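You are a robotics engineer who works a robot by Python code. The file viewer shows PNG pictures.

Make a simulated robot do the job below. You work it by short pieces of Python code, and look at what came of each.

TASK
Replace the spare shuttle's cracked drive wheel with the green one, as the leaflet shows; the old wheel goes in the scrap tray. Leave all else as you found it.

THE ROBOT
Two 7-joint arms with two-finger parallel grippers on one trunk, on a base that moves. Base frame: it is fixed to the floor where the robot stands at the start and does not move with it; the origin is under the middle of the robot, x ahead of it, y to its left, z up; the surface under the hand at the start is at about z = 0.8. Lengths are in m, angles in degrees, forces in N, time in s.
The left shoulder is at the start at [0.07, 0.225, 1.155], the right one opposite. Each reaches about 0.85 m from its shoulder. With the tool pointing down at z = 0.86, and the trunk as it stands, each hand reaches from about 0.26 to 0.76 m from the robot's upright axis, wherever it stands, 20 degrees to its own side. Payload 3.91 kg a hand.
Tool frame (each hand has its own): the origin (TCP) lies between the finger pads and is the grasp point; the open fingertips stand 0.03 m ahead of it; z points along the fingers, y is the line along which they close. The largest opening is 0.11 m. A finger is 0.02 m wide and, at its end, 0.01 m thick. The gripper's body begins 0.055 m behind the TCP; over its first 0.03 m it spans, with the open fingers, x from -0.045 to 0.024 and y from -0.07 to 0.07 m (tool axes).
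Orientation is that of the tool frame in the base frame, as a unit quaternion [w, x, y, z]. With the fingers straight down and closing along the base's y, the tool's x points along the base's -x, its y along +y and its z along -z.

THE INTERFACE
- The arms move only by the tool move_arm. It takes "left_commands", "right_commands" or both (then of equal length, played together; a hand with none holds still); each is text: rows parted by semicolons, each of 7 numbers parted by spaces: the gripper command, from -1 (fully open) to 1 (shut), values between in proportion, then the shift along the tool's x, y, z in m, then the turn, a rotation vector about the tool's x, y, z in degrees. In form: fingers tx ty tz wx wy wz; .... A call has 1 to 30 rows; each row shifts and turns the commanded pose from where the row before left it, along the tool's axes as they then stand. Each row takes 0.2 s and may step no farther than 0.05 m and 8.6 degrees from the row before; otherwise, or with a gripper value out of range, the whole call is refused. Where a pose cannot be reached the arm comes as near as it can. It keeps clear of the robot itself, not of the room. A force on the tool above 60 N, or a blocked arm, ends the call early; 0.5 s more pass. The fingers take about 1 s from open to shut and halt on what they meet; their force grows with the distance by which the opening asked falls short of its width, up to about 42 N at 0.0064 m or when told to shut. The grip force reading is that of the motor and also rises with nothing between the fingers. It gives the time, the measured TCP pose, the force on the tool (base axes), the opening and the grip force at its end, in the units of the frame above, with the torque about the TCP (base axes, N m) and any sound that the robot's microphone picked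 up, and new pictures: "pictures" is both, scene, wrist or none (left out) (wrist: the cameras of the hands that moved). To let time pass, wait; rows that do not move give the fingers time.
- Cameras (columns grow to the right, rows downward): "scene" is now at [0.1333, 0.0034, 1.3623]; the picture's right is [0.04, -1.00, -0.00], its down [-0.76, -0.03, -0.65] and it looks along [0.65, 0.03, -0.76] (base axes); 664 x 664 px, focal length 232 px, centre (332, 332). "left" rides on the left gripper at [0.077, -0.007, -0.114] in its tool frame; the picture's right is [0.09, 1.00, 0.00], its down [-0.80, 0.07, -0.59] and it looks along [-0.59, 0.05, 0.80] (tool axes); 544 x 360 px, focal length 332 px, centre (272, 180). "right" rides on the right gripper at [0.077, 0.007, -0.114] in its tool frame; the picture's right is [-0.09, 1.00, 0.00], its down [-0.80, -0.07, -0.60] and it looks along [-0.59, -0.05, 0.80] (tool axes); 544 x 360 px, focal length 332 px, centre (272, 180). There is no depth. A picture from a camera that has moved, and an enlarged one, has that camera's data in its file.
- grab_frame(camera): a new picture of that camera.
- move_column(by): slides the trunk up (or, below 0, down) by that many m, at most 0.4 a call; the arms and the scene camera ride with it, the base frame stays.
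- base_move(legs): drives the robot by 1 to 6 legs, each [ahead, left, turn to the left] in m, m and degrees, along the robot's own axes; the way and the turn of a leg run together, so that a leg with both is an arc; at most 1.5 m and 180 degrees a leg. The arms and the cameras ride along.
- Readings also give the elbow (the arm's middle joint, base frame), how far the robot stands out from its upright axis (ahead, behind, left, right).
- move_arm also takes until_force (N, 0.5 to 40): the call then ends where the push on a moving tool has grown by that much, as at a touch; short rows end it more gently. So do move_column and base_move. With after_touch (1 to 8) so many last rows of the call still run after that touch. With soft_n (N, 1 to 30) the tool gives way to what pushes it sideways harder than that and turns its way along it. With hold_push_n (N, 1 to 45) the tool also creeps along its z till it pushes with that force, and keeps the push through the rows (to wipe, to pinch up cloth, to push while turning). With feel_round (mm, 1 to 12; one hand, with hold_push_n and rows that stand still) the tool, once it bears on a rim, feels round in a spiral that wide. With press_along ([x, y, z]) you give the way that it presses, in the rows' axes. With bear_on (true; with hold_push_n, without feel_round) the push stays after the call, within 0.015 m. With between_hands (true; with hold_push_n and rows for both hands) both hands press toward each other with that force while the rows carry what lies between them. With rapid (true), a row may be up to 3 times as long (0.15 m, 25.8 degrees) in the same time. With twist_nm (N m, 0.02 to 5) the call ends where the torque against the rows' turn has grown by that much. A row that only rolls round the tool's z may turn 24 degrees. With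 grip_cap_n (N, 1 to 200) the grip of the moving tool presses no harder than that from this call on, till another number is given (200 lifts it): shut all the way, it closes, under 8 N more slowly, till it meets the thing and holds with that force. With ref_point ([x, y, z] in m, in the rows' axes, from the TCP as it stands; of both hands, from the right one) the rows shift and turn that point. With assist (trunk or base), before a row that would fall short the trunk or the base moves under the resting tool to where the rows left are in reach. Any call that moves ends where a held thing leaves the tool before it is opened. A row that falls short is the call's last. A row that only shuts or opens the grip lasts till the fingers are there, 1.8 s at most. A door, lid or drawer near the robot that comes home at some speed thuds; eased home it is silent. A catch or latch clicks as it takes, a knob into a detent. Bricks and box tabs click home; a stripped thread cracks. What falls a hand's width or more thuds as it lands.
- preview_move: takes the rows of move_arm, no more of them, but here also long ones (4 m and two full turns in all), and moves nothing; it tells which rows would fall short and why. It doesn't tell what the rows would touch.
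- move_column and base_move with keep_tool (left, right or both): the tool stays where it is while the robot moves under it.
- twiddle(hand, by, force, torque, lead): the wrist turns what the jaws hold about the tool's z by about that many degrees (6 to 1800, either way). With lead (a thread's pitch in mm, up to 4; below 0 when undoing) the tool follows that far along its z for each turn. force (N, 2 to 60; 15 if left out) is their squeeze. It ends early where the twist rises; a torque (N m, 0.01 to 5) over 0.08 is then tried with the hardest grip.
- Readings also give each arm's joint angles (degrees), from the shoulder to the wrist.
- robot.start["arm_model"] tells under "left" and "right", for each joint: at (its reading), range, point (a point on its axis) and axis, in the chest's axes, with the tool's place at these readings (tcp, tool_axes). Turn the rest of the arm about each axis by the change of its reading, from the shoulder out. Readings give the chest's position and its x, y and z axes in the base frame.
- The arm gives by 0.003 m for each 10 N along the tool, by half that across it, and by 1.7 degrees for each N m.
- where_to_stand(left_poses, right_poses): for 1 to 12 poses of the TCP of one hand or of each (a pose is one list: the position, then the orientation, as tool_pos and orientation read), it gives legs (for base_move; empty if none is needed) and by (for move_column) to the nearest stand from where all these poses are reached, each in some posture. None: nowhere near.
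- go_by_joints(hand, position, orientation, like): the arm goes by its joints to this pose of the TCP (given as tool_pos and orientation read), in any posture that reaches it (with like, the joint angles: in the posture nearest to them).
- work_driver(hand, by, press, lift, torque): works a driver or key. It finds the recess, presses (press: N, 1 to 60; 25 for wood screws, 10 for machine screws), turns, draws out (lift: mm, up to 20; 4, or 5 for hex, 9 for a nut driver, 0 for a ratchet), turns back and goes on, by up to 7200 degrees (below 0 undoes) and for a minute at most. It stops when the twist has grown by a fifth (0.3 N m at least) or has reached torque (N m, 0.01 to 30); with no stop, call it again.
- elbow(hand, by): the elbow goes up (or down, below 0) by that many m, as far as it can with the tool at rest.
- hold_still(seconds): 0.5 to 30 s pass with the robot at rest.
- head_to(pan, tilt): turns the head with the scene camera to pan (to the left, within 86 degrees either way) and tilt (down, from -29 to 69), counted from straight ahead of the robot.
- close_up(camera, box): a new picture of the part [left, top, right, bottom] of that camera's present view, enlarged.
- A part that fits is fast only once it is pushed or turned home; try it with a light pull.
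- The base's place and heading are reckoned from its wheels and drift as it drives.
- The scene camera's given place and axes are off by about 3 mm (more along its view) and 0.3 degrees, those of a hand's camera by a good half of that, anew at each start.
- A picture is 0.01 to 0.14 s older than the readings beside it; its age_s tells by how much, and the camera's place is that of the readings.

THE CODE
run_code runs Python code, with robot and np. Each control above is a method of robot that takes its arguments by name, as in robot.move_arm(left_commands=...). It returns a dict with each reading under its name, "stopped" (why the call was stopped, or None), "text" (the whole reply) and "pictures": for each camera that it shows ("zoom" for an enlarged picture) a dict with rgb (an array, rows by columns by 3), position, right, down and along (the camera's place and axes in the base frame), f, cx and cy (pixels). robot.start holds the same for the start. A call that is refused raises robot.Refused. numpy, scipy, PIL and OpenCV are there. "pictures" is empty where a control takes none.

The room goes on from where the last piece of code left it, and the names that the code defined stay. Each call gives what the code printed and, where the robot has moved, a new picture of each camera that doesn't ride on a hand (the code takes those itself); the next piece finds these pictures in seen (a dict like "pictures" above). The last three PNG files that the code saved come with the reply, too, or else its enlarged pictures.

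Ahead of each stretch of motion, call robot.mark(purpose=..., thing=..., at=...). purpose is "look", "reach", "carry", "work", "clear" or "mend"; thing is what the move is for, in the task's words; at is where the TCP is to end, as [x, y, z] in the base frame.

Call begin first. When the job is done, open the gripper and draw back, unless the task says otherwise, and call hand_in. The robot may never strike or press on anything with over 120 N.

Request:
begin()

```text
The code runs in /workdir/runs/start0.
time_s: 0.0
left_tool_pos: [0.5683, 0.2499, 1.0809]
left_orientation: [0.0, 0.002, 1.0, 0.0]
left_ft_force: [-0.2, -0.2, 0.1]
left_moment: [0.01, 0.02, -0.02]
left_gripper_width: 0.1098
left_grasp_force: 0.0
left_joint angles: [133.7, 25.4, -132.9, 72.7, -83.7, 42.5, 124.7]
left_elbow: [0.281, 0.3396, 1.3344]
right_tool_pos: [0.4126, -0.1624, 1.0528]
right_orientation: [-0.001, 0.001, 1.0, 0.0]
right_ft_force: [-0.9, -0.1, 0.2]
right_moment: [0.01, 0.0, 0.02]
right_gripper_width: 0.1102
right_grasp_force: 0.1
right_joint angles: [135.5, 40.5, -111.9, 116.3, -83.8, 33.9, 161.1]
right_elbow: [0.2426, -0.4061, 1.3209]
trunk travel left (down, up): [-0.65, 0.29]
robot x, y, heading: [0.0024, -0.002, -0.0]
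stands out: [0.619, 0.265, 0.421, 0.479]
chest position: [0.0049, -0.0005, 1.1528]
chest axes: [[1.0, 0.0, -0.0042], [0.0, 1.0, 0.0], [0.0042, 0.0, 1.0]]
head pan, tilt: [2.5, 49.3]
at 0 s; pictures: scene
```

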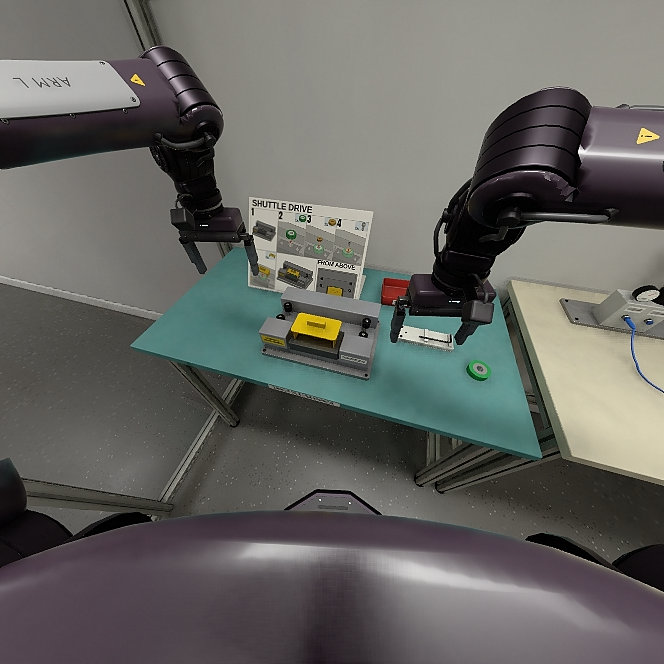

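```python
from PIL import Image
import os
def save(p,name):
    Image.fromarray(p['rgb']).save(name)
r=robot.close_up(camera='scene',box=[240,188,380,308]); print(r['text']); save(r['pictures']['zoom'],'leaf.png')
r=robot.close_up(camera='scene',box=[250,275,390,395]); save(r['pictures']['zoom'],'shuttle.png')
r=robot.close_up(camera='scene',box=[375,270,505,400]); save(r['pictures']['zoom'],'right.png')
print(robot.start.keys())
print(robot.start['arm_model'])
```

```text
4.74 times; it has an f, cx and cy of its own
dict_keys(['stopped', 'text', 'time_s', 'left_tool_pos', 'left_orientation', 'left_ft_force', 'left_moment', 'left_gripper_width', 'left_grasp_force', 'left_joint angles', 'left_elbow', 'right_tool_pos', 'right_orientation', 'right_ft_force', 'right_moment', 'right_gripper_width', 'right_grasp_force', 'right_joint angles', 'right_elbow', 'trunk travel left (down, up)', 'robot x, y, heading', 'stands out', 'chest position', 'chest axes', 'head pan, tilt', 'pictures', 'arm_model'])
{'left': {'at': [133.72, 25.35, -132.87, 72.68, -83.73, 42.54, 124.67], 'range': [[-66.0, 170.0], [-23.0, 147.0], [-147.0, 147.0], [2.0, 144.0], [-84.0, 84.0], [-115.0, 115.0], [-172.0, 172.0]], 'point': [[0.0651, 0.155, 0.0005], [0.0651, 0.225, 0.0005], [0.1236, 0.2635, 0.0569], [0.2742, 0.3402, 0.1832], [0.5276, 0.2084, 0.1761], [0.557, 0.2501, 0.1211], [0.5575, 0.2501, 0.0661]], 'axis': [[0.0, -1.0, 0.0], [-0.6941, 0.0, 0.7198], [-0.6505, -0.4282, -0.6273], [0.299, 0.6148, -0.7298], [-0.4131, -0.606, -0.6798], [-0.8224, 0.5689, -0.0074], [-0.009, 0.0, 1.0]], 'slides': [False, False, False, False, False, False, False], 'tcp': [0.5587, 0.2501, -0.0689], 'tool_axes': [[-1.0, 0.0001, -0.009], [0.0001, 1.0, 0.0], [0.009, 0.0, -1.0]]}, 'right': {'at': [135.46, 40.45, -111.87, 116.28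, -83.76, 33.92, 161.08], 'range': [[-66.0, 170.0], [-23.0, 147.0], [-147.0, 147.0], [2.0, 144.0], [-84.0, 84.0], [-115.0, 115.0], [-172.0, 172.0]], 'point': [[0.0651, -0.155, 0.0005], [0.0651, -0.225, 0.0005], [0.1129, -0.2834, 0.0495], [0.2383, -0.4056, 0.1673], [0.3624, -0.1486, 0.1535], [0.4024, -0.1622, 0.0915], [0.4028, -0.1623, 0.0365]], 'axis': [[0.0, -1.0, 0.0], [0.7157, 0.0, -0.6984], [0.5314, -0.6488, 0.5446], [-0.4954, 0.2834, 0.8211], [0.7808, -0.269, 0.5639], [0.3246, 0.9459, 0.0018], [0.0074, -0.0006, -1.0]], 'slides': [False, False, False, False, False, False, False], 'tcp': [0.4038, -0.1624, -0.0985], 'tool_axes': [[-1.0, 0.0003, -0.0074], [0.0003, 1.0, -0.0006], [0.0074, -0.0006, -1.0]]}}
at 0 s; pictures: leaf.png, shuttle.png, right.png
```

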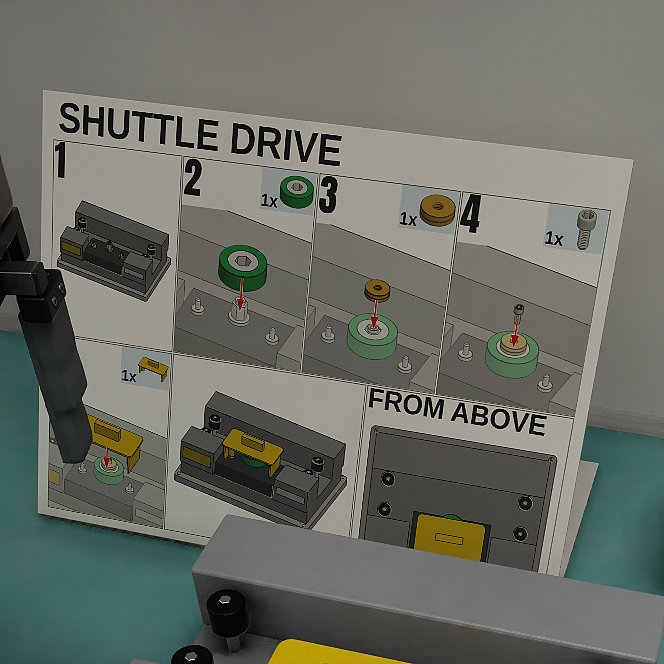

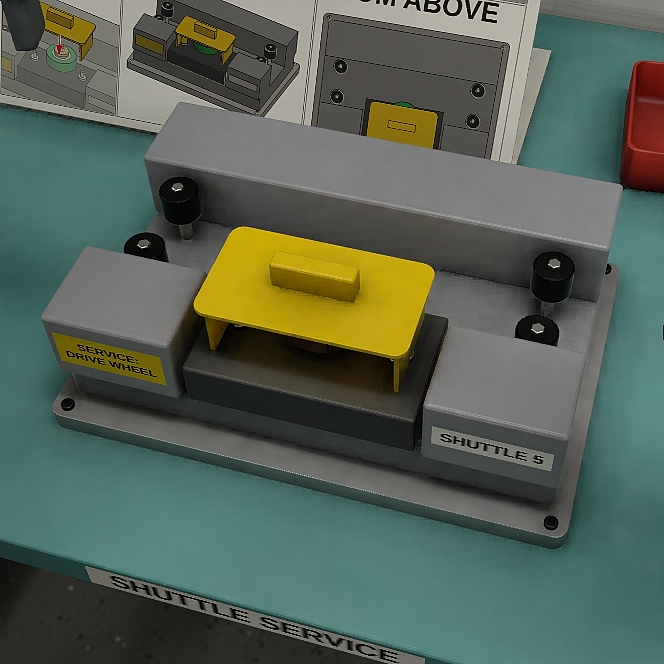

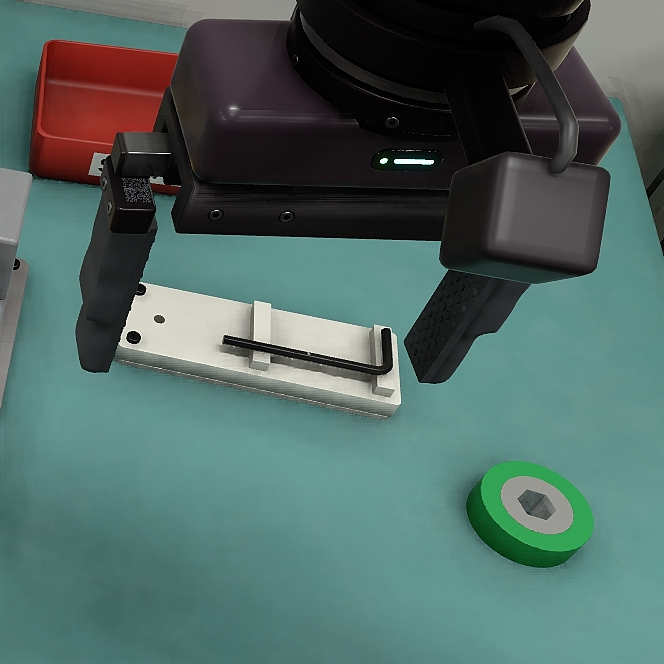

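```python
r=robot.close_up(camera='scene',box=[275,205,375,280]); save(r['pictures']['zoom'],'leaf.png')
for c in ['left','right']:
    r=robot.grab_frame(camera=c); p=r['pictures'][c]; save(p,c+'.png'); print({k:v for k,v in p.items() if k!='rgb'})
print({k:v for k,v in robot.start['pictures']['scene'].items() if k!='rgb'})
```

```text
{'position': array([0.4907, 0.2445, 1.1957]), 'right': array([-8.790e-02,  9.961e-01,  6.000e-04]), 'down': array([0.8004, 0.0702, 0.5953]), 'along': array([ 0.593 ,  0.0529, -0.8035]), 'f': 331.7, 'cx': 272.0, 'cy': 180.0, 'age_s': 0.045}
{'position': array([ 0.3361, -0.1559,  1.1673]), 'right': array([ 0.0883,  0.9961, -0.0018]), 'down': array([ 0.8021, -0.0701,  0.5932]), 'along': array([ 0.5907, -0.0538, -0.8051]), 'f': 331.7, 'cx': 272.0, 'cy': 180.0, 'age_s': 0.039}
{'position': array([0.1333, 0.0034, 1.3623]), 'right': array([ 4.300e-02, -9.991e-01, -1.000e-04]), 'down': array([-0.7604, -0.0326, -0.6486]), 'along': array([ 0.648 ,  0.028 , -0.7611]), 'f': 232.0, 'cx': 332.0, 'cy': 332.0, 'age_s': 0.027}
at 0 s; pictures: leaf.png, left.png, right.png
```

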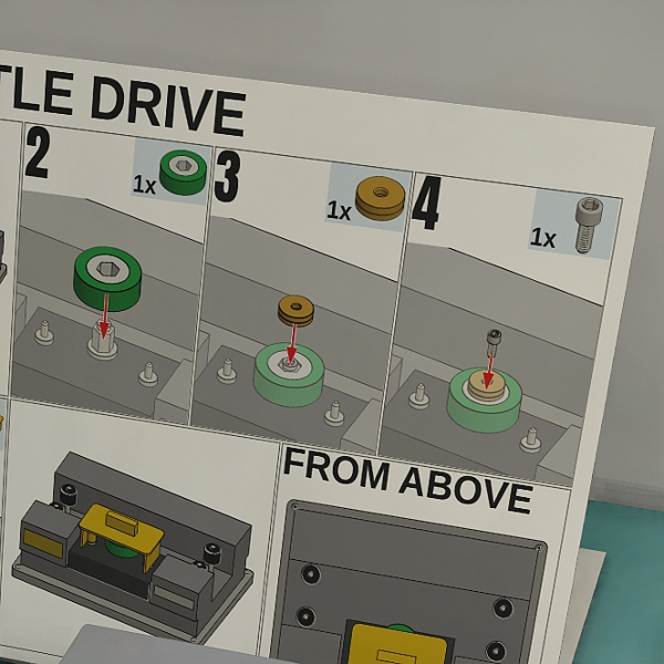

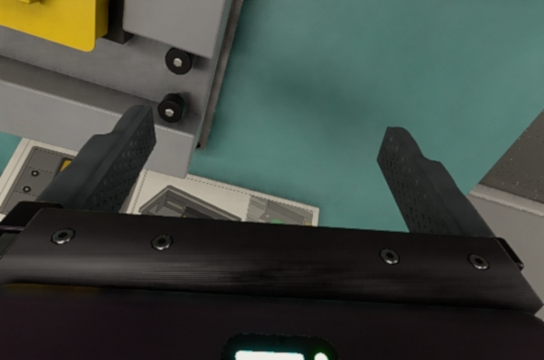

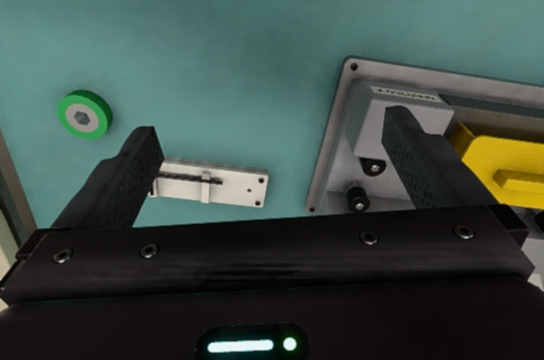

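```python
import cv2
from scipy.spatial.transform import Rotation as R
np.set_printoptions(precision=4,suppress=True,linewidth=160)
PICS={}
def cu(cam,box,name):
    r=robot.close_up(camera=cam,box=[int(b) for b in box]); p=r['pictures']['zoom']; PICS[name]=p; save(p,name+'.png'); return p
def gf(cam,name):
    r=robot.grab_frame(camera=cam); p=r['pictures'][cam]; PICS[name]=p; save(p,name+'.png'); return p
def P_(p): return PICS[p] if isinstance(p,str) else p
def ray(p,u,v):
    p=P_(p)
    d=np.array(p['along'])+np.array(p['right'])*(u-p['cx'])/p['f']+np.array(p['down'])*(v-p['cy'])/p['f']
    return np.array(p['position'],float),d/np.linalg.norm(d)
def onz(p,u,v,z):
    o,d=ray(p,u,v); return o+d*(z-o[2])/d[2]
def proj(p,X):
    p=P_(p); d=np.array(X)-np.array(p['position']); z=d@np.array(p['along'])
    return np.array([p['cx']+p['f']*(d@np.array(p['right']))/z,p['cy']+p['f']*(d@np.array(p['down']))/z])
def tri(*obs):
    A=np.zeros((3,3));b=np.zeros(3);rs=[]
    for p,u,v in obs:
        o,d=ray(p,u,v);M=np.eye(3)-np.outer(d,d);A+=M;b+=M@o;rs.append((o,M))
    X=np.linalg.solve(A,b); return X,[round(float(np.linalg.norm(M@(X-o))),4) for o,M in rs]
cu('right',[140,130,280,230],'r_rack0')
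cu('scene',[390,310,460,365],'s_rack0')
cu('right',[40,70,130,160],'r_wheel0')
for k in ['r_rack0','s_rack0','r_wheel0']: print(PICS[k]['rgb'].shape,PICS[k]['f'])
```

```text
(360, 544, 3) 1194.2
(664, 664, 3) 2200.7
(360, 544, 3) 1326.9
at 0 s; pictures: r_rack0.png, s_rack0.png, r_wheel0.png
```

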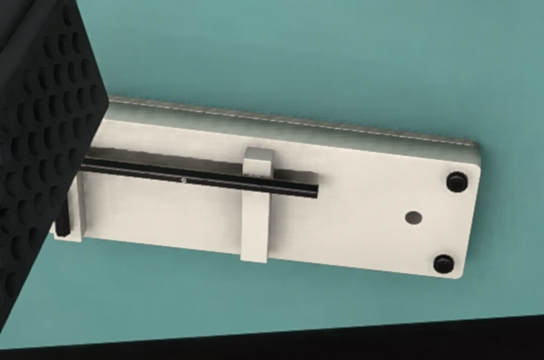

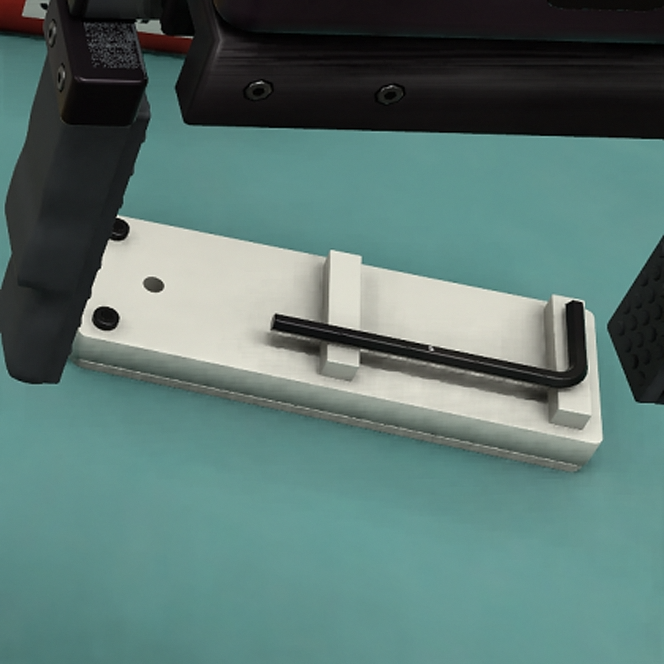

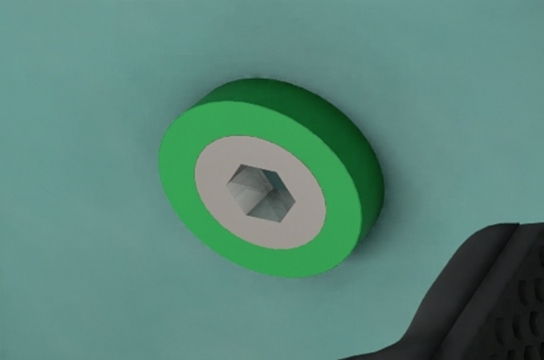

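```python
print('hole',tri(('r_rack0',413,217.5),('s_rack0',153.5,284.5)))
print('keytip',tri(('r_rack0',318,191),('s_rack0',274,322)))
print('dot',tri(('r_rack0',184,180),('s_rack0',431,348)))
print('screw near',tri(('r_rack0',457,181),('s_rack0',106,317)))
cu('scene',[455,345,505,395],'s_wheel0')
cu('right',[300,40,544,220],'r_sh0')
cu('left',[0,0,260,180],'l_sh0')
```

```text
hole (array([ 0.6296, -0.2158,  0.789 ]), [0.0001, 0.0001])
keytip (array([ 0.6052, -0.2488,  0.7999]), [0.0002, 0.0002])
dot (array([ 0.5979, -0.2996,  0.7974]), [0.0008, 0.0008])
screw near (array([ 0.6091, -0.1955,  0.7947]), [0.0004, 0.0004])
at 0 s; pictures: s_wheel0.png, r_sh0.png, l_sh0.png
```

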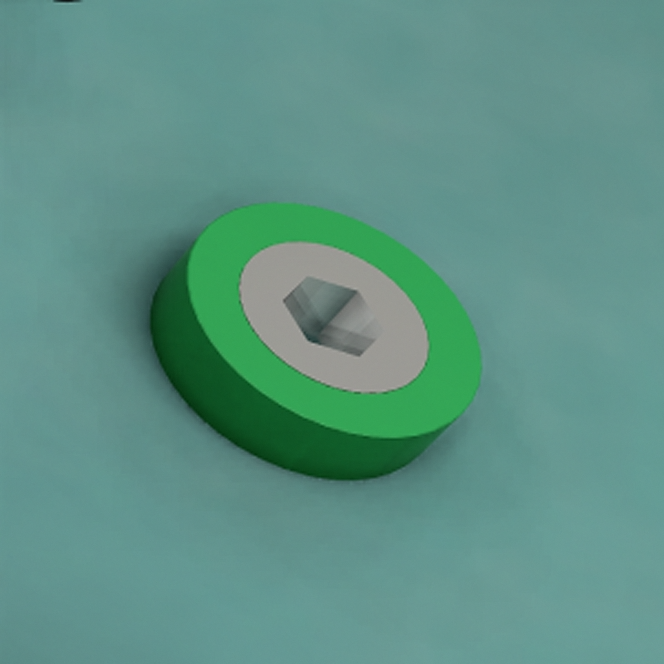

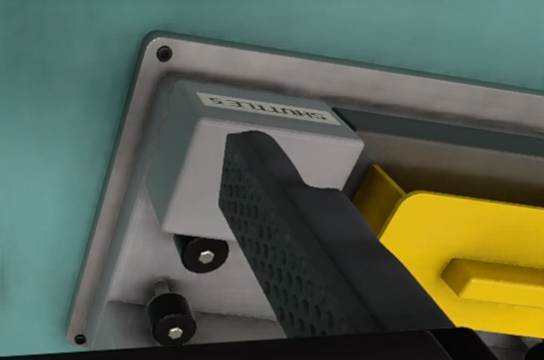

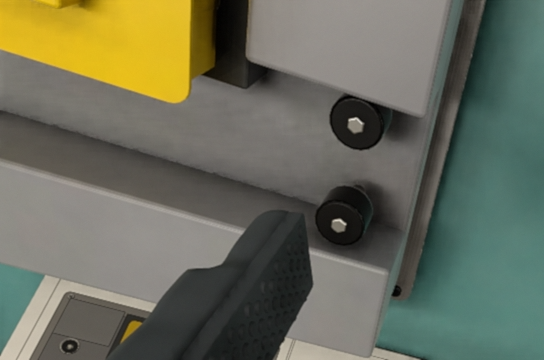

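```python
print('wheel',tri(('r_wheel0',260.5,192.5),('s_wheel0',333,317)))
cu('scene',[250,275,390,395],'s_sh0')
print('roller R near',tri(('r_sh0',206,256),('s_sh0',537.5,328)))
print('roller R far',tri(('r_sh0',175,333),('s_sh0',554.5,263)))
print('roller L near',tri(('l_sh0',355.5,125.5),('s_sh0',144,244)))
print('roller L far',tri(('l_sh0',338.5,225.5),('s_sh0',177.5,187.5)))
print('base screw near R',tri(('r_sh0',164,53),('s_sh0',551,522)))
print('base screw far R',tri(('r_sh0',80,339),('s_sh0',609,269)))
cu('scene',[280,300,350,365],'s_cov0')
cu('right',[430,110,544,220],'r_cov0')
```

```text
wheel (array([ 0.4897, -0.3938,  0.8074]), [0.002, 0.002])
roller R near (array([ 0.5442, -0.0647,  0.875 ]), [0.0001, 0.0001])
roller R far (array([ 0.5975, -0.0775,  0.8743]), [0.0005, 0.0005])
roller L near (array([0.5905, 0.169 , 0.8887]), [0.0021, 0.0021])
roller L far (array([0.6402, 0.1569, 0.8897]), [0.0024, 0.0024])
base screw near R (array([ 0.4597, -0.0768,  0.8005]), [0.0007, 0.0007])
base screw far R (array([ 0.6615, -0.1269,  0.8026]), [0.0004, 0.0004])
at 0 s; pictures: s_sh0.png, s_cov0.png, r_cov0.png
```

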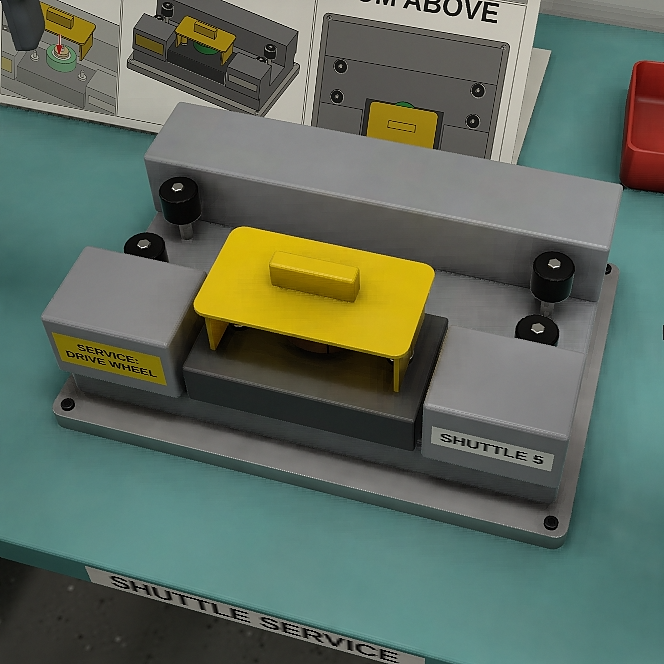

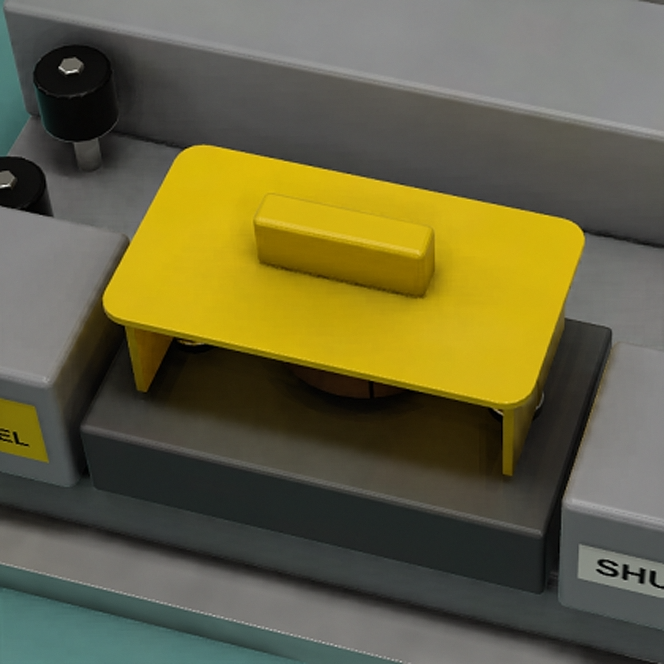

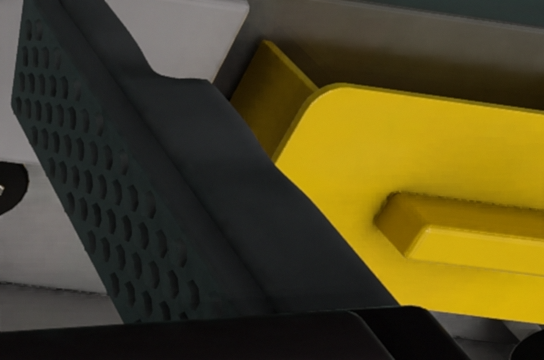

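```python
print('handle FR',tri(('s_cov0',428,257),('r_cov0',428,227)))
print('handle BR',tri(('s_cov0',434,227),('r_cov0',407,256)))
print('leg foot FR',tri(('s_cov0',512,476),('r_cov0',264,41)))
for z in [0.90,0.91,0.92,0.93]:
    c=[onz('s_cov0',*q,z) for q in [(253,222),(269,194),(434,227),(428,257)]]
    print(z,np.mean(c,0),np.linalg.norm(c[0]-c[3]),np.linalg.norm(c[0]-c[1]),np.degrees(np.arctan2(*(c[0]-c[3])[[1,0]])))
PICS['s0']=robot.start['pictures']['scene']
for nm,q in dict(tl=(237,247),fl=(131,346),fr=(541,456),br=(496,291),tray1=(382,304),tray2=(384,278)).items():
    print(nm,onz('s0',*q,0.785))
cu('left',[0,0,120,80],'l_cov0')
cu('scene',[370,265,430,325],'s_tray0')
```

```text
handle FR (array([0.528 , 0.038 , 0.9282]), [0.0009, 0.0009])
handle BR (array([0.5398, 0.0371, 0.9266]), [0.0004, 0.0004])
leg foot FR (array([0.5003, 0.0142, 0.8684]), [0.0006, 0.0006])
0.9 [0.5637 0.0645 0.9   ] 0.052415166532111986 0.01181186338825499 77.41854539587526
0.91 [0.5544 0.0632 0.91  ] 0.0512813753460399 0.011556361260021068 77.41854539587526
0.92 [0.5451 0.0619 0.92  ] 0.05014758415996779 0.01130085913178715 77.41854539587536
0.93 [0.5358 0.0606 0.93  ] 0.04901379297389577 0.011045357003553129 77.41854539587524
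tl [1.1358 0.4987 0.785 ]
fl [0.5408 0.6467 0.785 ]
fr [ 0.2794 -0.4601  0.785 ]
br [ 0.859  -0.5971  0.785 ]
tray1 [ 0.7666 -0.1516  0.785 ]
tray2 [ 0.923  -0.1748  0.785 ]
at 0 s; pictures: l_cov0.png, s_tray0.png
```

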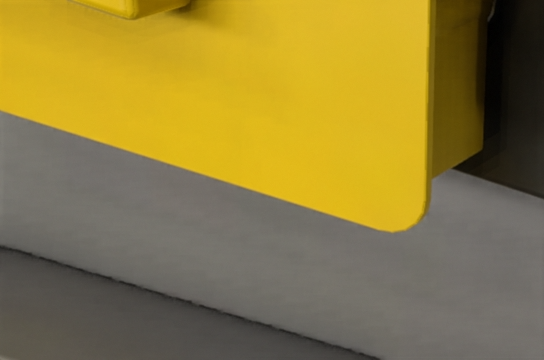

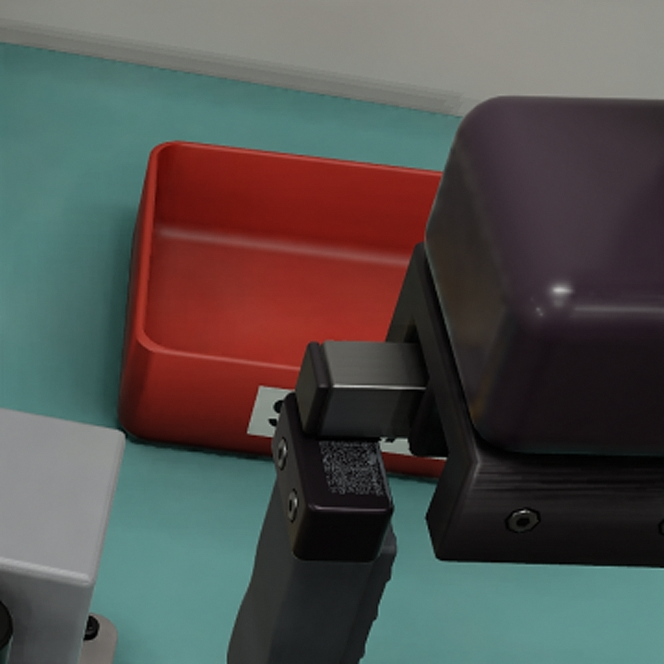

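```python
from scipy.spatial.transform import Slerp
ST=dict(robot.start)
def upd(r):
    for k,v in r.items():
        if k not in('pictures','text'): ST[k]=v
    return r
def q2R(q): return R.from_quat([q[1],q[2],q[3],q[0]])
def R2q(Rr):
    q=Rr.as_quat(); return [float(q[3]),float(q[0]),float(q[1]),float(q[2])]
def pose(h): return np.array(ST[h+'_tool_pos'],float),q2R(ST[h+'_orientation'])
def down(yaw): return R.from_euler('z',yaw,degrees=True)*R.from_matrix(np.diag([-1.,1,-1]))
GR={'left':-1.0,'right':-1.0}
def gw(w): return float(np.clip(1-2*w/0.11,-1,1))
def plan(h,wps,v=0.042,w=7.8,blend=0.03,n=None,start=None,ease=True):
    """wps: list of (pos,rot or None,grip or None) -> list of (pos,rot,grip)"""
    p0,R0=pose(h) if start is None else start[:2]
    g0=GR[h] if start is None else start[2]
    K=[(p0,R0,g0)]
    for x in wps:
        x=list(x)+[None]*3
        K.append((K[-1][0] if x[0] is None else np.array(x[0],float),K[-1][1] if x[1] is None else x[1],K[-1][2] if x[2] is None else x[2]))
    sl=Slerp(np.arange(len(K)),R.concatenate([k[1] for k in K]))
    Pn=np.array([k[0] for k in K]); G=np.array([k[2] for k in K]); m=len(K)-1
    s=np.linspace(0,m,200*m+1)
    PP=np.stack([np.interp(s,np.arange(m+1),Pn[:,i]) for i in range(3)],1); L=np.linalg.norm(np.diff(Pn,axis=0),axis=1)
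    for i in range(1,m):
        if L[i-1]<1e-4 or L[i]<1e-4: continue
        a=min(blend/L[i-1],0.45); b=min(blend/L[i],0.45)
        A=Pn[i]+(Pn[i-1]-Pn[i])*a; B=Pn[i]+(Pn[i+1]-Pn[i])*b
        idx=(s>i-a)&(s<i+b); t=np.where(s[idx]<i,0.5*(s[idx]-(i-a))/a,0.5+0.5*(s[idx]-i)/b)[:,None]
        PP[idx]=(1-t)**2*A+2*t*(1-t)*Pn[i]+t**2*B
    RR=sl(s); GG=np.interp(s,np.arange(m+1),G)
    d=np.maximum(np.linalg.norm(np.diff(PP,axis=0),axis=1)/v,np.degrees((RR[:-1].inv()*RR[1:]).magnitude())/w)+1e-9
    c=np.r_[0,np.cumsum(d)]; tot=c[-1]
    def wts(N):
        x=np.ones(N)
        if ease and N>=3: x[0]=0.55; x[-1]=0.4
        if ease and N>=6: x[-2]=0.8
        return x
    N=1
    while wts(N).sum()<tot: N+=1
    if n is not None: N=max(N,n)
    cs=np.cumsum(wts(N)); cs=cs/cs[-1]*tot
    ss=np.clip(np.interp(cs,c,s),0,m)
    out=[(np.array([np.interp(x,s,PP[:,i]) for i in range(3)]),sl(x),float(np.interp(x,s,GG))) for x in ss]
    return [(p0,R0,g0)]+out
def rows(pl):
    o=[]
    for a,b in zip(pl[:-1],pl[1:]):
        t=a[1].inv().apply(b[0]-a[0]); wv=(a[1].inv()*b[1]).as_rotvec(degrees=True)
        o.append('%.4f %.5f %.5f %.5f %.3f %.3f %.3f'%(b[2],*t,*wv))
    return o
def brief(r,hs=('left','right')):
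    print('t',r.get('time_s'),'stopped:',r.get('stopped'))
    for h in hs:
        p,Rr=pose(h); M=Rr.as_matrix()
        print(h,p,'z',M[:,2],'yaw %.2f'%np.degrees(np.arctan2(-M[0,1],M[1,1])),'F',ST[h+'_ft_force'],'M',ST[h+'_moment'],'w',ST[h+'_gripper_width'],'gf',ST[h+'_grasp_force'],'q',ST[h+'_joint angles'])
    for l in r['text'].split('\n'):
        if not any(l.startswith(k) for k in ('time_s','left_','right_','trunk travel','robot x','stands out','chest','head pan')): print('  |',l)
def run(pls,tail=0,pic=None,**kw):
    N=max(len(p) for p in pls.values())
    rr={h:rows(p+[p[-1]]*(N-len(p)+tail)) for h,p in pls.items()}
    n=N-1+tail; assert n<=30,n
    r=robot.move_arm(**{h+'_commands':'; '.join(x) for h,x in rr.items()},**({'pictures':'wrist'} if pic else {}),**kw)
    upd(r)
    for h,p in pls.items(): GR[h]=p[-1][2]
    brief(r,list(pls))
    if pic:
        for h in pls:
            nm=pic if len(pls)==1 else pic+'_'+h[0]
            gf(h,nm); PICS[nm]['pose']=pose(h); PICS[nm]['hand']=h
    return r
def mv(h,wps,v=0.042,w=7.8,blend=0.03,n=None,ease=True,**kw):
    return run({h:plan(h,wps,v,w,blend,n,ease=ease)},**kw)
def pv(**pls):
    N=max(len(p) for p in pls.values())
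    r=robot.preview_move(**{h+'_commands':'; '.join(rows(p+[p[-1]]*(N-len(p)))) for h,p in pls.items()}); print(N-1,'rows:',r['text']); return r
def grip(h,g,n=1,**kw):
    r=upd(robot.move_arm(**{h+'_commands':'; '.join(['%.4f 0 0 0 0 0 0'%g]*n)},**kw)); GR[h]=g; brief(r,[h]); return r
YAW=-13.0
U=np.array([np.cos(np.radians(YAW)),np.sin(np.radians(YAW)),0]); V=np.array([-U[1],U[0],0]); Z=np.array([0,0,1.])
H0=np.array([0.5385,0.061,0.927])
pl=plan('left',[(H0+Z*0.11+V*0.02,down(YAW),gw(0.075)),(H0+Z*0.075,)])
pv(left=pl)
robot.mark(purpose='reach',thing='yellow cover',at=[0.5385,0.061,0.944])
run({'left':pl},pic='l1')
cu('left',[182,30,362,150],'l1z')
```

```text
7 rows: every row is in reach
t 2.5 stopped: None
left [0.5393 0.0603 1.003 ] z [ 0.002  -0.0002 -1.    ] yaw -12.63 F [-0.2, -0.6, -0.2] M [-0.04, 0.01, -0.02] w 0.0757 gf 0.1 q [126.4, 10.3, -124.2, 82.3, -68.5, 38.6, 145.9]
  | left joints allow a turn about the tool's z of: [330.0, -30.0]
at 2 s; pictures: scene, l1.png, l1z.png
```

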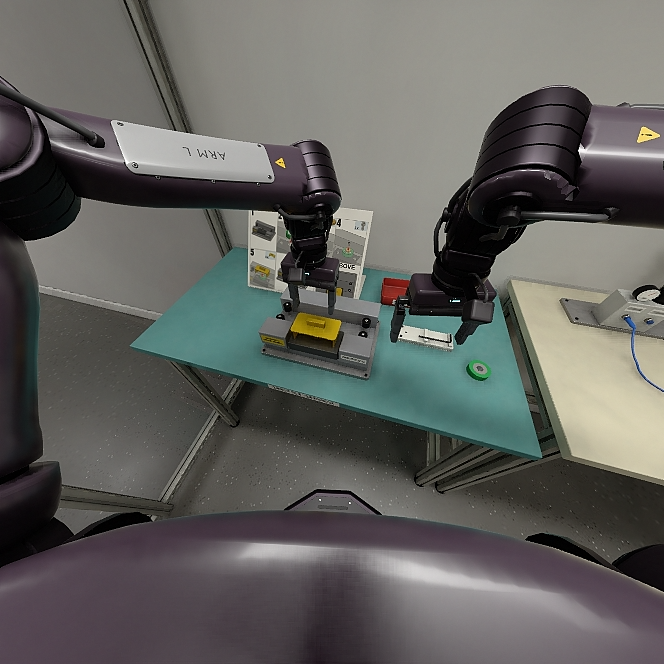

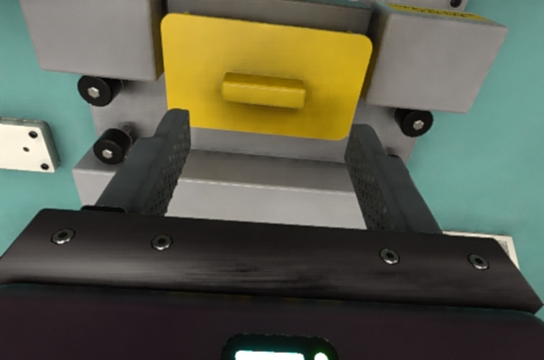

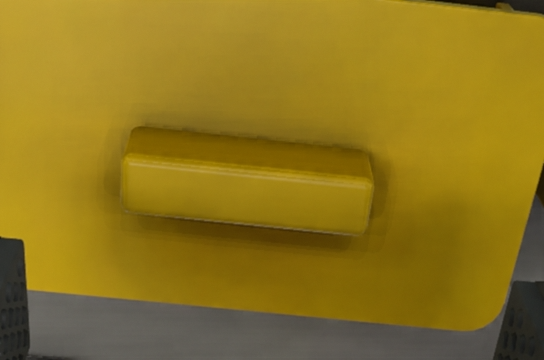

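```python
print('handle FR',tri(('l1z',123,157),('r_cov0',428,227)),tri(('l1z',123,157),('s_cov0',428,257)))
print('handle BR',tri(('l1z',122,212),('r_cov0',407,256)))
print('handle BL',tri(('l1z',366,235),('l_cov0',134,19)),tri(('l1z',366,235),('s_cov0',269,194)))
print('roller R near',tri(('l1',94,92),('r_sh0',206,256)),'far',tri(('l1',107,154),('r_sh0',175,333)))
print('roller L near',tri(('l1',418,126),('l_sh0',355.5,125.5)))
print('rack hole',tri(('l1',26,149.5),('r_rack0',413,217.5)))
for z in [0.92,0.925,0.93,0.935]:
    c=[onz('l1z',*q,z) for q in [(374,179),(366,235),(122,212),(123,157)]]
    print(z,np.mean(c,0),np.linalg.norm(c[0]-c[3]),np.linalg.norm(c[0]-c[1]),np.degrees(np.arctan2(*(c[0]-c[3])[[1,0]])), 'front base',(onz('l1z',134,127,z-0.016)-c[3])@U)
cu('scene',[243,240,303,300],'leaf5')
```

```text
handle FR (array([0.5259, 0.0354, 0.9321]), [0.0001, 0.0001]) (array([0.5256, 0.0365, 0.9306]), [0.0014, 0.0014])
handle BR (array([0.5363, 0.033 , 0.932 ]), [0.0004, 0.0004])
handle BL (array([0.5449, 0.0801, 0.9375]), [0.0005, 0.0005]) (array([0.5499, 0.0817, 0.9268]), [0.0013, 0.0013])
roller R near (array([ 0.5366, -0.068 ,  0.8855]), [0.0001, 0.0001]) far (array([ 0.5878, -0.0805,  0.8862]), [0.0002, 0.0002])
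roller L near (array([0.5922, 0.1675, 0.8906]), [0.0007, 0.0007])
rack hole (array([ 0.6107, -0.212 ,  0.8134]), [0.0001, 0.0001])
0.92 [0.5416 0.0568 0.92  ] 0.05145317901393359 0.012407029255137906 77.25221363717839 front base -0.0007731594644369741
0.925 [0.5396 0.0572 0.925 ] 0.05015188465343959 0.012093245004881464 77.25221363717829 front base -0.000612759245001127
0.93 [0.5375 0.0576 0.93  ] 0.04885059029294556 0.011779460754625022 77.2522136371783 front base -0.00045235902556528
0.935 [0.5355 0.058  0.935 ] 0.04754929593245153 0.011465676504368581 77.2522136371783 front base -0.00029195880612953957
at 2 s; pictures: leaf5.png
```

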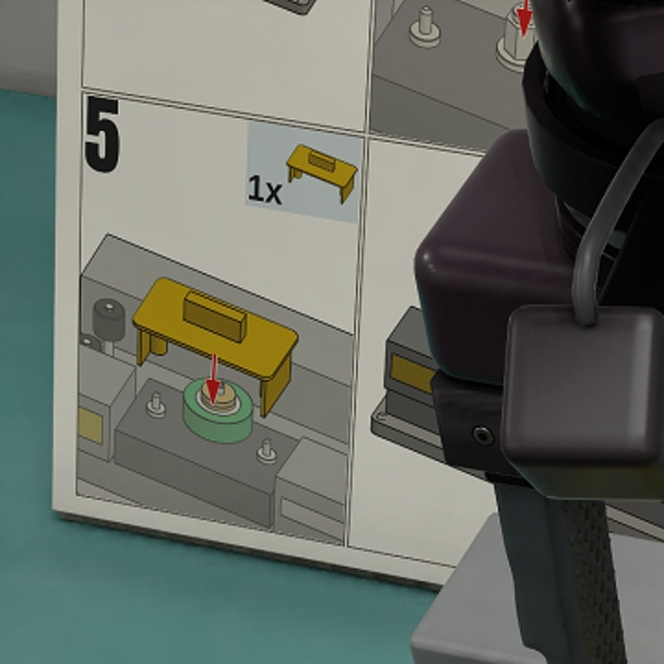

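```python
cu('left',[0,70,150,170],'l1a')
cu('left',[360,0,540,150],'l1b')
```

```text
at 2 s; pictures: l1a.png, l1b.png
```

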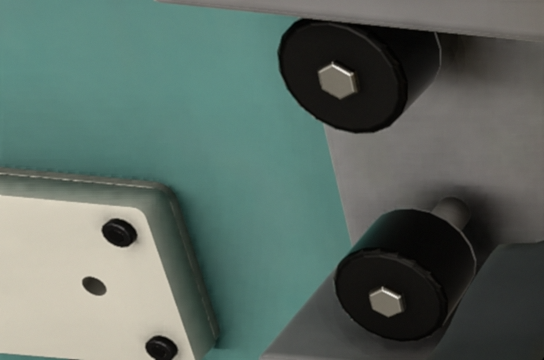

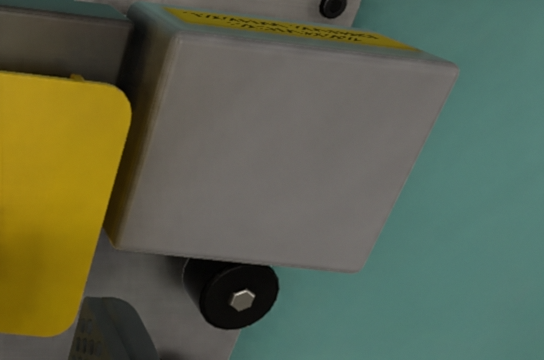

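```python
from scipy.optimize import least_squares
def camof(nm):
    return PICS[nm].get('cam') or {'s':'scene','l':'left','r':'right'}[nm[0]]
OBS=[('r_rack0','hole',413,217.5),('s_rack0','hole',153.5,284.5),('l1a','hole',94,286),
('r_rack0','rsN',457,182),('s_rack0','rsN',106,317),('l1a','rsN',117.5,233.5),
('r_rack0','rsF',444,265),('l1a','rsF',159.5,349),
('r_rack0','ktip',318,191),('s_rack0','ktip',274,322),
('r_wheel0','gw',260.5,192.5),('s_wheel0','gw',333,317),
('r_sh0','RN',206,256.5),('s_sh0','RN',537.5,328),('l1a','RN',336,80.5),
('r_sh0','RF',175,333.5),('s_sh0','RF',554.5,263),('l1a','RF',385,303.5),
('l_sh0','LN',355.5,125.5),('s_sh0','LN',144,244),('l1b','LN',242.5,300.5),('s_cov0','LN',6,179),
('l_sh0','LF',338.5,225.5),('s_sh0','LF',177.5,187.5),('s_cov0','LF',71,65),
('r_sh0','bNR',164,54),('s_sh0','bNR',551,521.5),('r_sh0','bFR',80,339.5),('s_sh0','bFR',609,268.5),
('l1b','bNL',333,7),('s_sh0','bNL',68,403.5),
('l1z','hFR',124,158),('r_cov0','hFR',428,227),('s_cov0','hFR',427,256)]
CAL={c:np.zeros(6) for c in('scene','left','right')}; PT={}
def corr(p,x):
    M=np.array([p['right'],p['down'],p['along']],float).T
    u_,_,vt=np.linalg.svd(M); M=u_@vt
    M2=M@R.from_rotvec(x[3:]).as_matrix()
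    q=dict(p); q['position']=np.array(p['position'])+M@x[:3]; q['right'],q['down'],q['along']=M2.T; return q
def P_(p): return corr(PICS[p],CAL[camof(p)]) if isinstance(p,str) else p
def BA(verbose=True):
    names=sorted({o[1] for o in OBS}); cams=list(CAL)
    views=sorted({(camof(o[0]),)+tuple(np.round(PICS[o[0]]['position'],4)) for o in OBS})
    vi={o[0]:views.index((camof(o[0]),)+tuple(np.round(PICS[o[0]]['position'],4))) for o in OBS}
    X0=[tri(*[(o[0],o[2],o[3]) for o in OBS if o[1]==n])[0] for n in names]
    nv=len(views)
    sig={'scene':np.r_[.003,.003,.005,[np.radians(.3)]*3],'left':np.r_[.0017,.0017,.003,[np.radians(.17)]*3],'right':np.r_[.0017,.0017,.003,[np.radians(.17)]*3]}
    sv=np.r_[[.0003]*3,[np.radians(.06)]*3]
    def res(x):
        C={c:x[6*i:6*i+6] for i,c in enumerate(cams)}; W=x[18:18+6*nv].reshape(-1,6); X=x[18+6*nv:].reshape(-1,3); o=[]
        PC={k:corr(PICS[k],C[camof(k)]+W[vi[k]]) for k in vi}
        for k,n,u,v in OBS:
            s=max(0.8,PICS[k]['f']/1600)
            o+=list((proj(PC[k],X[names.index(n)])-[u,v])/s)
        for c in cams:o+=list(C[c]/sig[c])
        o+=list((W/sv).ravel())
        return np.array(o)
    s=least_squares(res,np.r_[np.concatenate([CAL[c] for c in cams]),np.zeros(6*nv),np.ravel(X0)],x_scale=0.001,loss='soft_l1',f_scale=2)
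    for i,c in enumerate(cams): CAL[c]=s.x[6*i:6*i+6].copy(); print(c,CAL[c][:3]*1000,np.degrees(CAL[c][3:]))
    cov=np.linalg.inv(s.jac.T@s.jac); sd=np.sqrt(np.diag(cov))[18+6*nv:].reshape(-1,3)
    for n,X,e in zip(names,s.x[18+6*nv:].reshape(-1,3),sd):
        PT[n]=X.copy()
        if verbose: print(n,X,'+-',np.round(e*1000,1))
    rr=s.fun[:2*len(OBS)].reshape(-1,2); print('rms',np.sqrt((rr**2).mean()),[(o[:2],np.round(e,1)) for o,e in zip(OBS,rr) if np.abs(e).max()>2])
BA()
for z in [PT['hFR'][2]]:
    c=[onz('l1z',*q,z) for q in [(374,179),(366,235),(122,212),(123,157)]]
    print(z,np.mean(c,0),np.linalg.norm(c[0]-c[3]),np.linalg.norm(c[0]-c[1]),np.degrees(np.arctan2(*(c[0]-c[3])[[1,0]])))
d=PT['LN']-PT['RN'];print(np.degrees(np.arctan2(d[1],d[0])),np.linalg.norm(d))
```

```text
scene [ 0.9736 -1.0253 -1.6314] [0.0994 0.2    0.1612]
left [-0.9396 -0.5251  1.6699] [-0.025   0.1382 -0.1067]
right [ 0.9396  0.3057 -0.7637] [ 0.0026 -0.049   0.0284]
LF [0.6428 0.1553 0.889 ] +- [2.4 1.7 2.6]
LN [0.5928 0.1673 0.8884] +- [2.2 1.6 2.5]
RF [ 0.5879 -0.0797  0.8868] +- [2.5 1.5 3. ]
RN [ 0.5367 -0.0672  0.8868] +- [2.2 1.4 2.9]
bFR [ 0.6486 -0.1275  0.8191] +- [3.8 1.8 4.2]
bNL [0.5267 0.2153 0.8129] +- [2.1 2.1 3.3]
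bNR [ 0.4565 -0.0784  0.8107] +- [2.  1.5 3.7]
gw [ 0.4889 -0.395   0.8093] +- [3.  4.4 5.6]
hFR [0.5256 0.0355 0.9335] +- [2.  1.4 2.6]
hole [ 0.612  -0.2117  0.8121] +- [2.9 2.2 3.7]
ktip [ 0.5866 -0.2421  0.8254] +- [3.4 2.4 4.5]
rsF [ 0.6343 -0.2024  0.8145] +- [3.1 2.1 3.7]
rsN [ 0.5954 -0.1931  0.8143] +- [2.8 2.  3.6]
rms 0.4207092042413261 []
0.933452467504714 [0.5361 0.0573 0.9335] 0.047526169781283996 0.011463632768586305 77.3972060846911
76.53974292238824 0.24120045954222072
at 2 s; pictures: none, as the robot has not moved
```

```python
YAW=-13.2
U=np.array([np.cos(np.radians(YAW)),np.sin(np.radians(YAW)),0]); V=np.array([-U[1],U[0],0])
HG=np.array([0.5362,0.0573,0.950])
robot.mark(purpose='reach',thing='yellow cover',at=list(HG))
mv('left',[(HG+Z*0.02,down(-12.8),gw(0.066)),(HG,)],v=0.025,pic='l2')
```

```text
t 3.8 stopped: None
left [0.5356 0.0584 0.9494] z [ 0.0002  0.002  -1.    ] yaw -13.10 F [1.0, 0.0, 0.5] M [-0.04, 0.02, 0.0] w 0.066 gf 0.1 q [120.3, 10.8, -124.1, 83.9, -65.4, 32.2, 148.1]
  | left joints allow a turn about the tool's z of: [330.0, -30.0]
at 4 s; pictures: scene, l2.png
```

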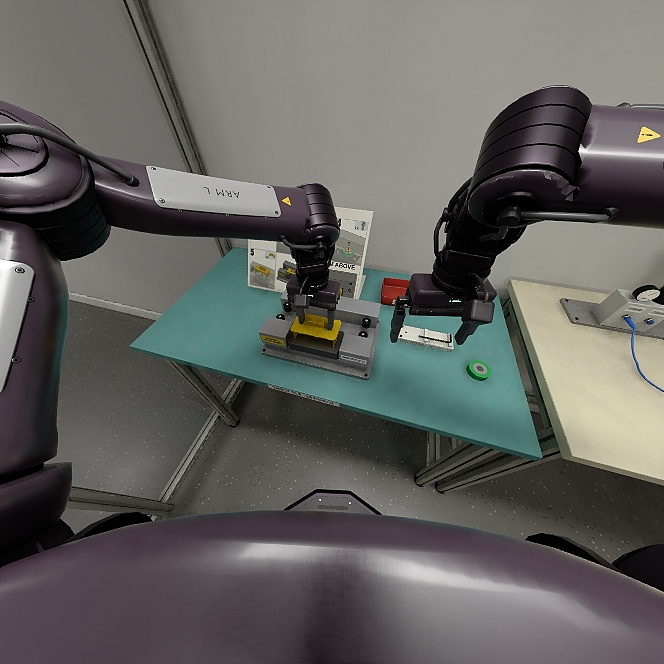

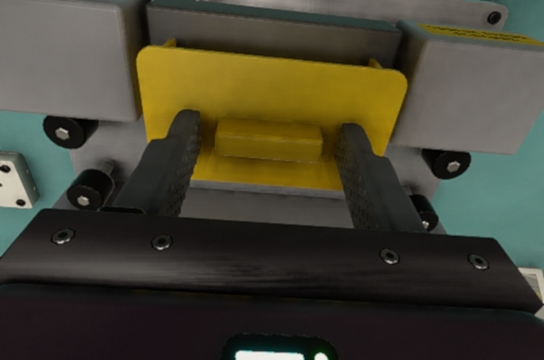

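```python
grip('left',1,grip_cap_n=30)
cu('left',[172,80,372,212],'l3z')
cu('scene',[280,290,350,360],'s3z')
COV_HOME=pose('left')
```

```text
t 5.3 stopped: None
left [0.5352 0.0584 0.9491] z [-0.0037  0.0024 -1.    ] yaw -13.21 F [-0.4, -0.5, -0.4] M [-0.02, 0.02, 0.03] w 0.047 gf 26.9 q [120.2, 10.7, -124.1, 83.7, -65.5, 32.4, 147.9]
  | left joints allow a turn about the tool's z of: [330.0, -30.0]
  | heard: pop
at 5 s; pictures: scene, l3z.png, s3z.png
```

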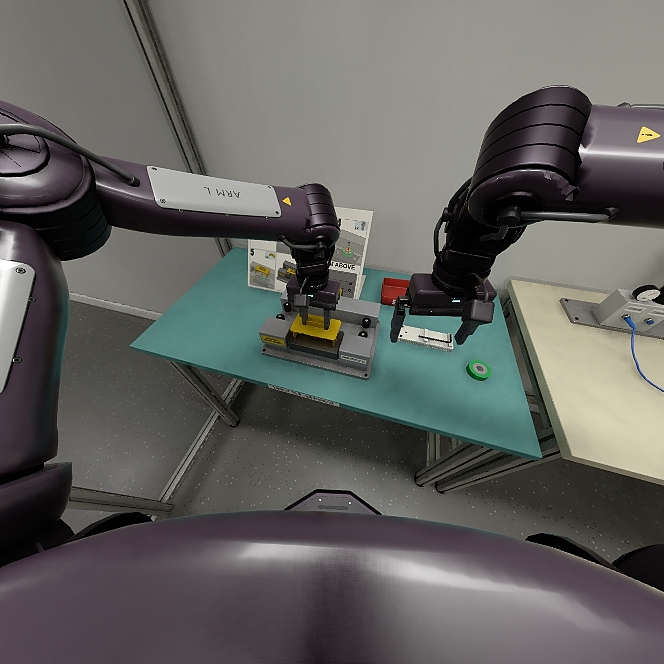

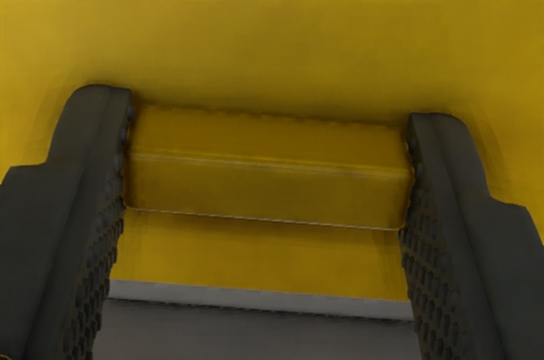

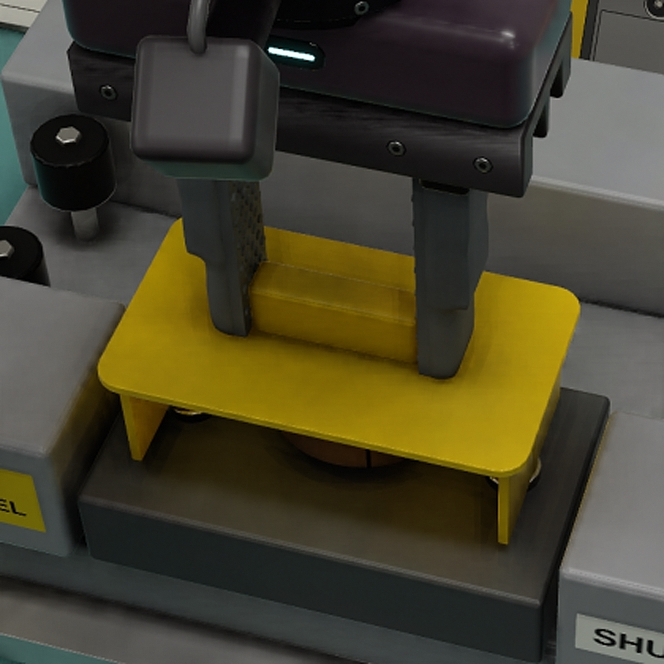

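```python
robot.mark(purpose='carry',thing='yellow cover',at=[0.60,0.33,0.876])
p,Rr=pose('left')
r=mv('left',[(p+Z*0.022,)],v=0.008,ease=False,until_force=25,pic='l4')
cu('scene',[280,290,350,360],'s4z')
```

```text
t 6.7 stopped: None
left [0.5358 0.0576 0.9727] z [-0.0037  0.0024 -1.    ] yaw -13.10 F [0.2, 0.7, -0.4] M [0.01, 0.0, -0.02] w 0.047 gf 27.4 q [122.3, 10.7, -123.2, 83.3, -67.6, 34.4, 146.9]
  | left joints allow a turn about the tool's z of: [330.0, -30.0]
at 7 s; pictures: scene, l4.png, s4z.png
```

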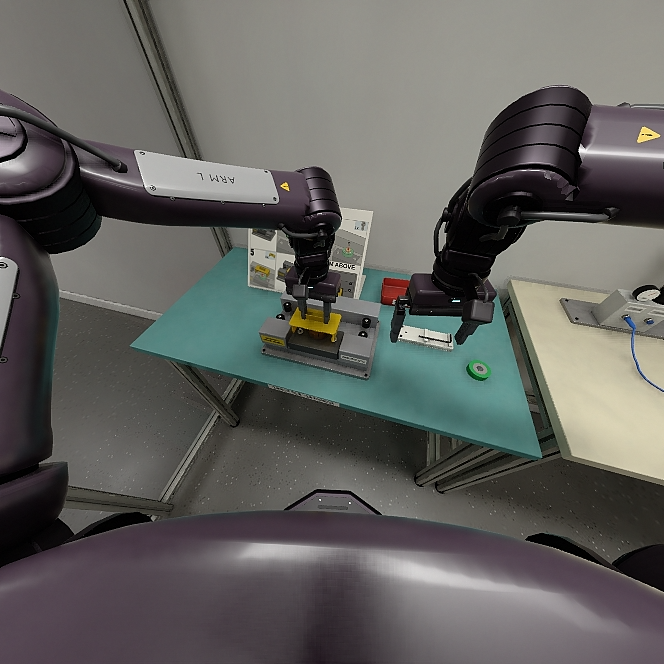

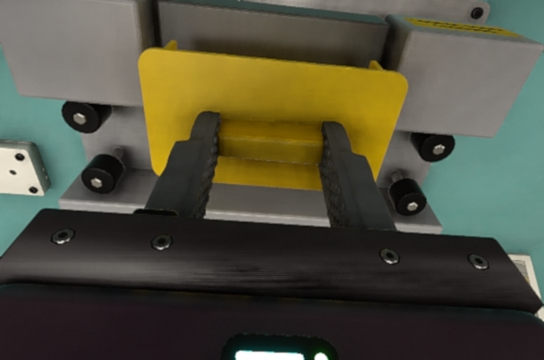

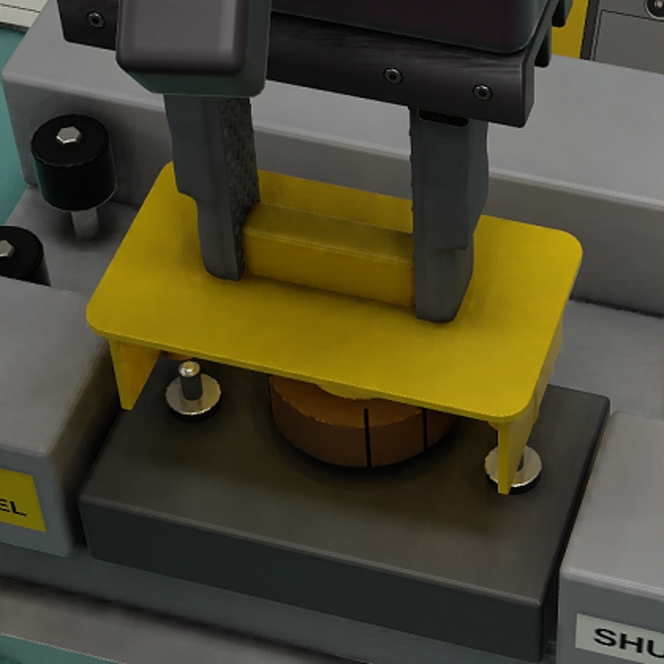

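```python
p,Rr=pose('left')
CP=HG+V*0.275; 
mv('left',[([p[0],p[1],1.025],),([CP[0],CP[1],1.015],),([CP[0],CP[1],0.892],)],blend=0.035,pic='l5')
cu('scene',[285,305,345,365],'s5z')
```

```text
t 9.5 stopped: None
left [0.5969 0.3254 0.8907] z [-0.0018  0.0022 -1.    ] yaw -13.10 F [-0.7, -0.2, -0.4] M [0.0, -0.01, 0.0] w 0.047 gf 27.6 q [110.6, 33.7, -132.1, 66.7, -68.4, 27.2, 108.7]
  | left joints allow a turn about the tool's z of: [290.0, -70.0]
at 9 s; pictures: scene, l5.png, s5z.png
```

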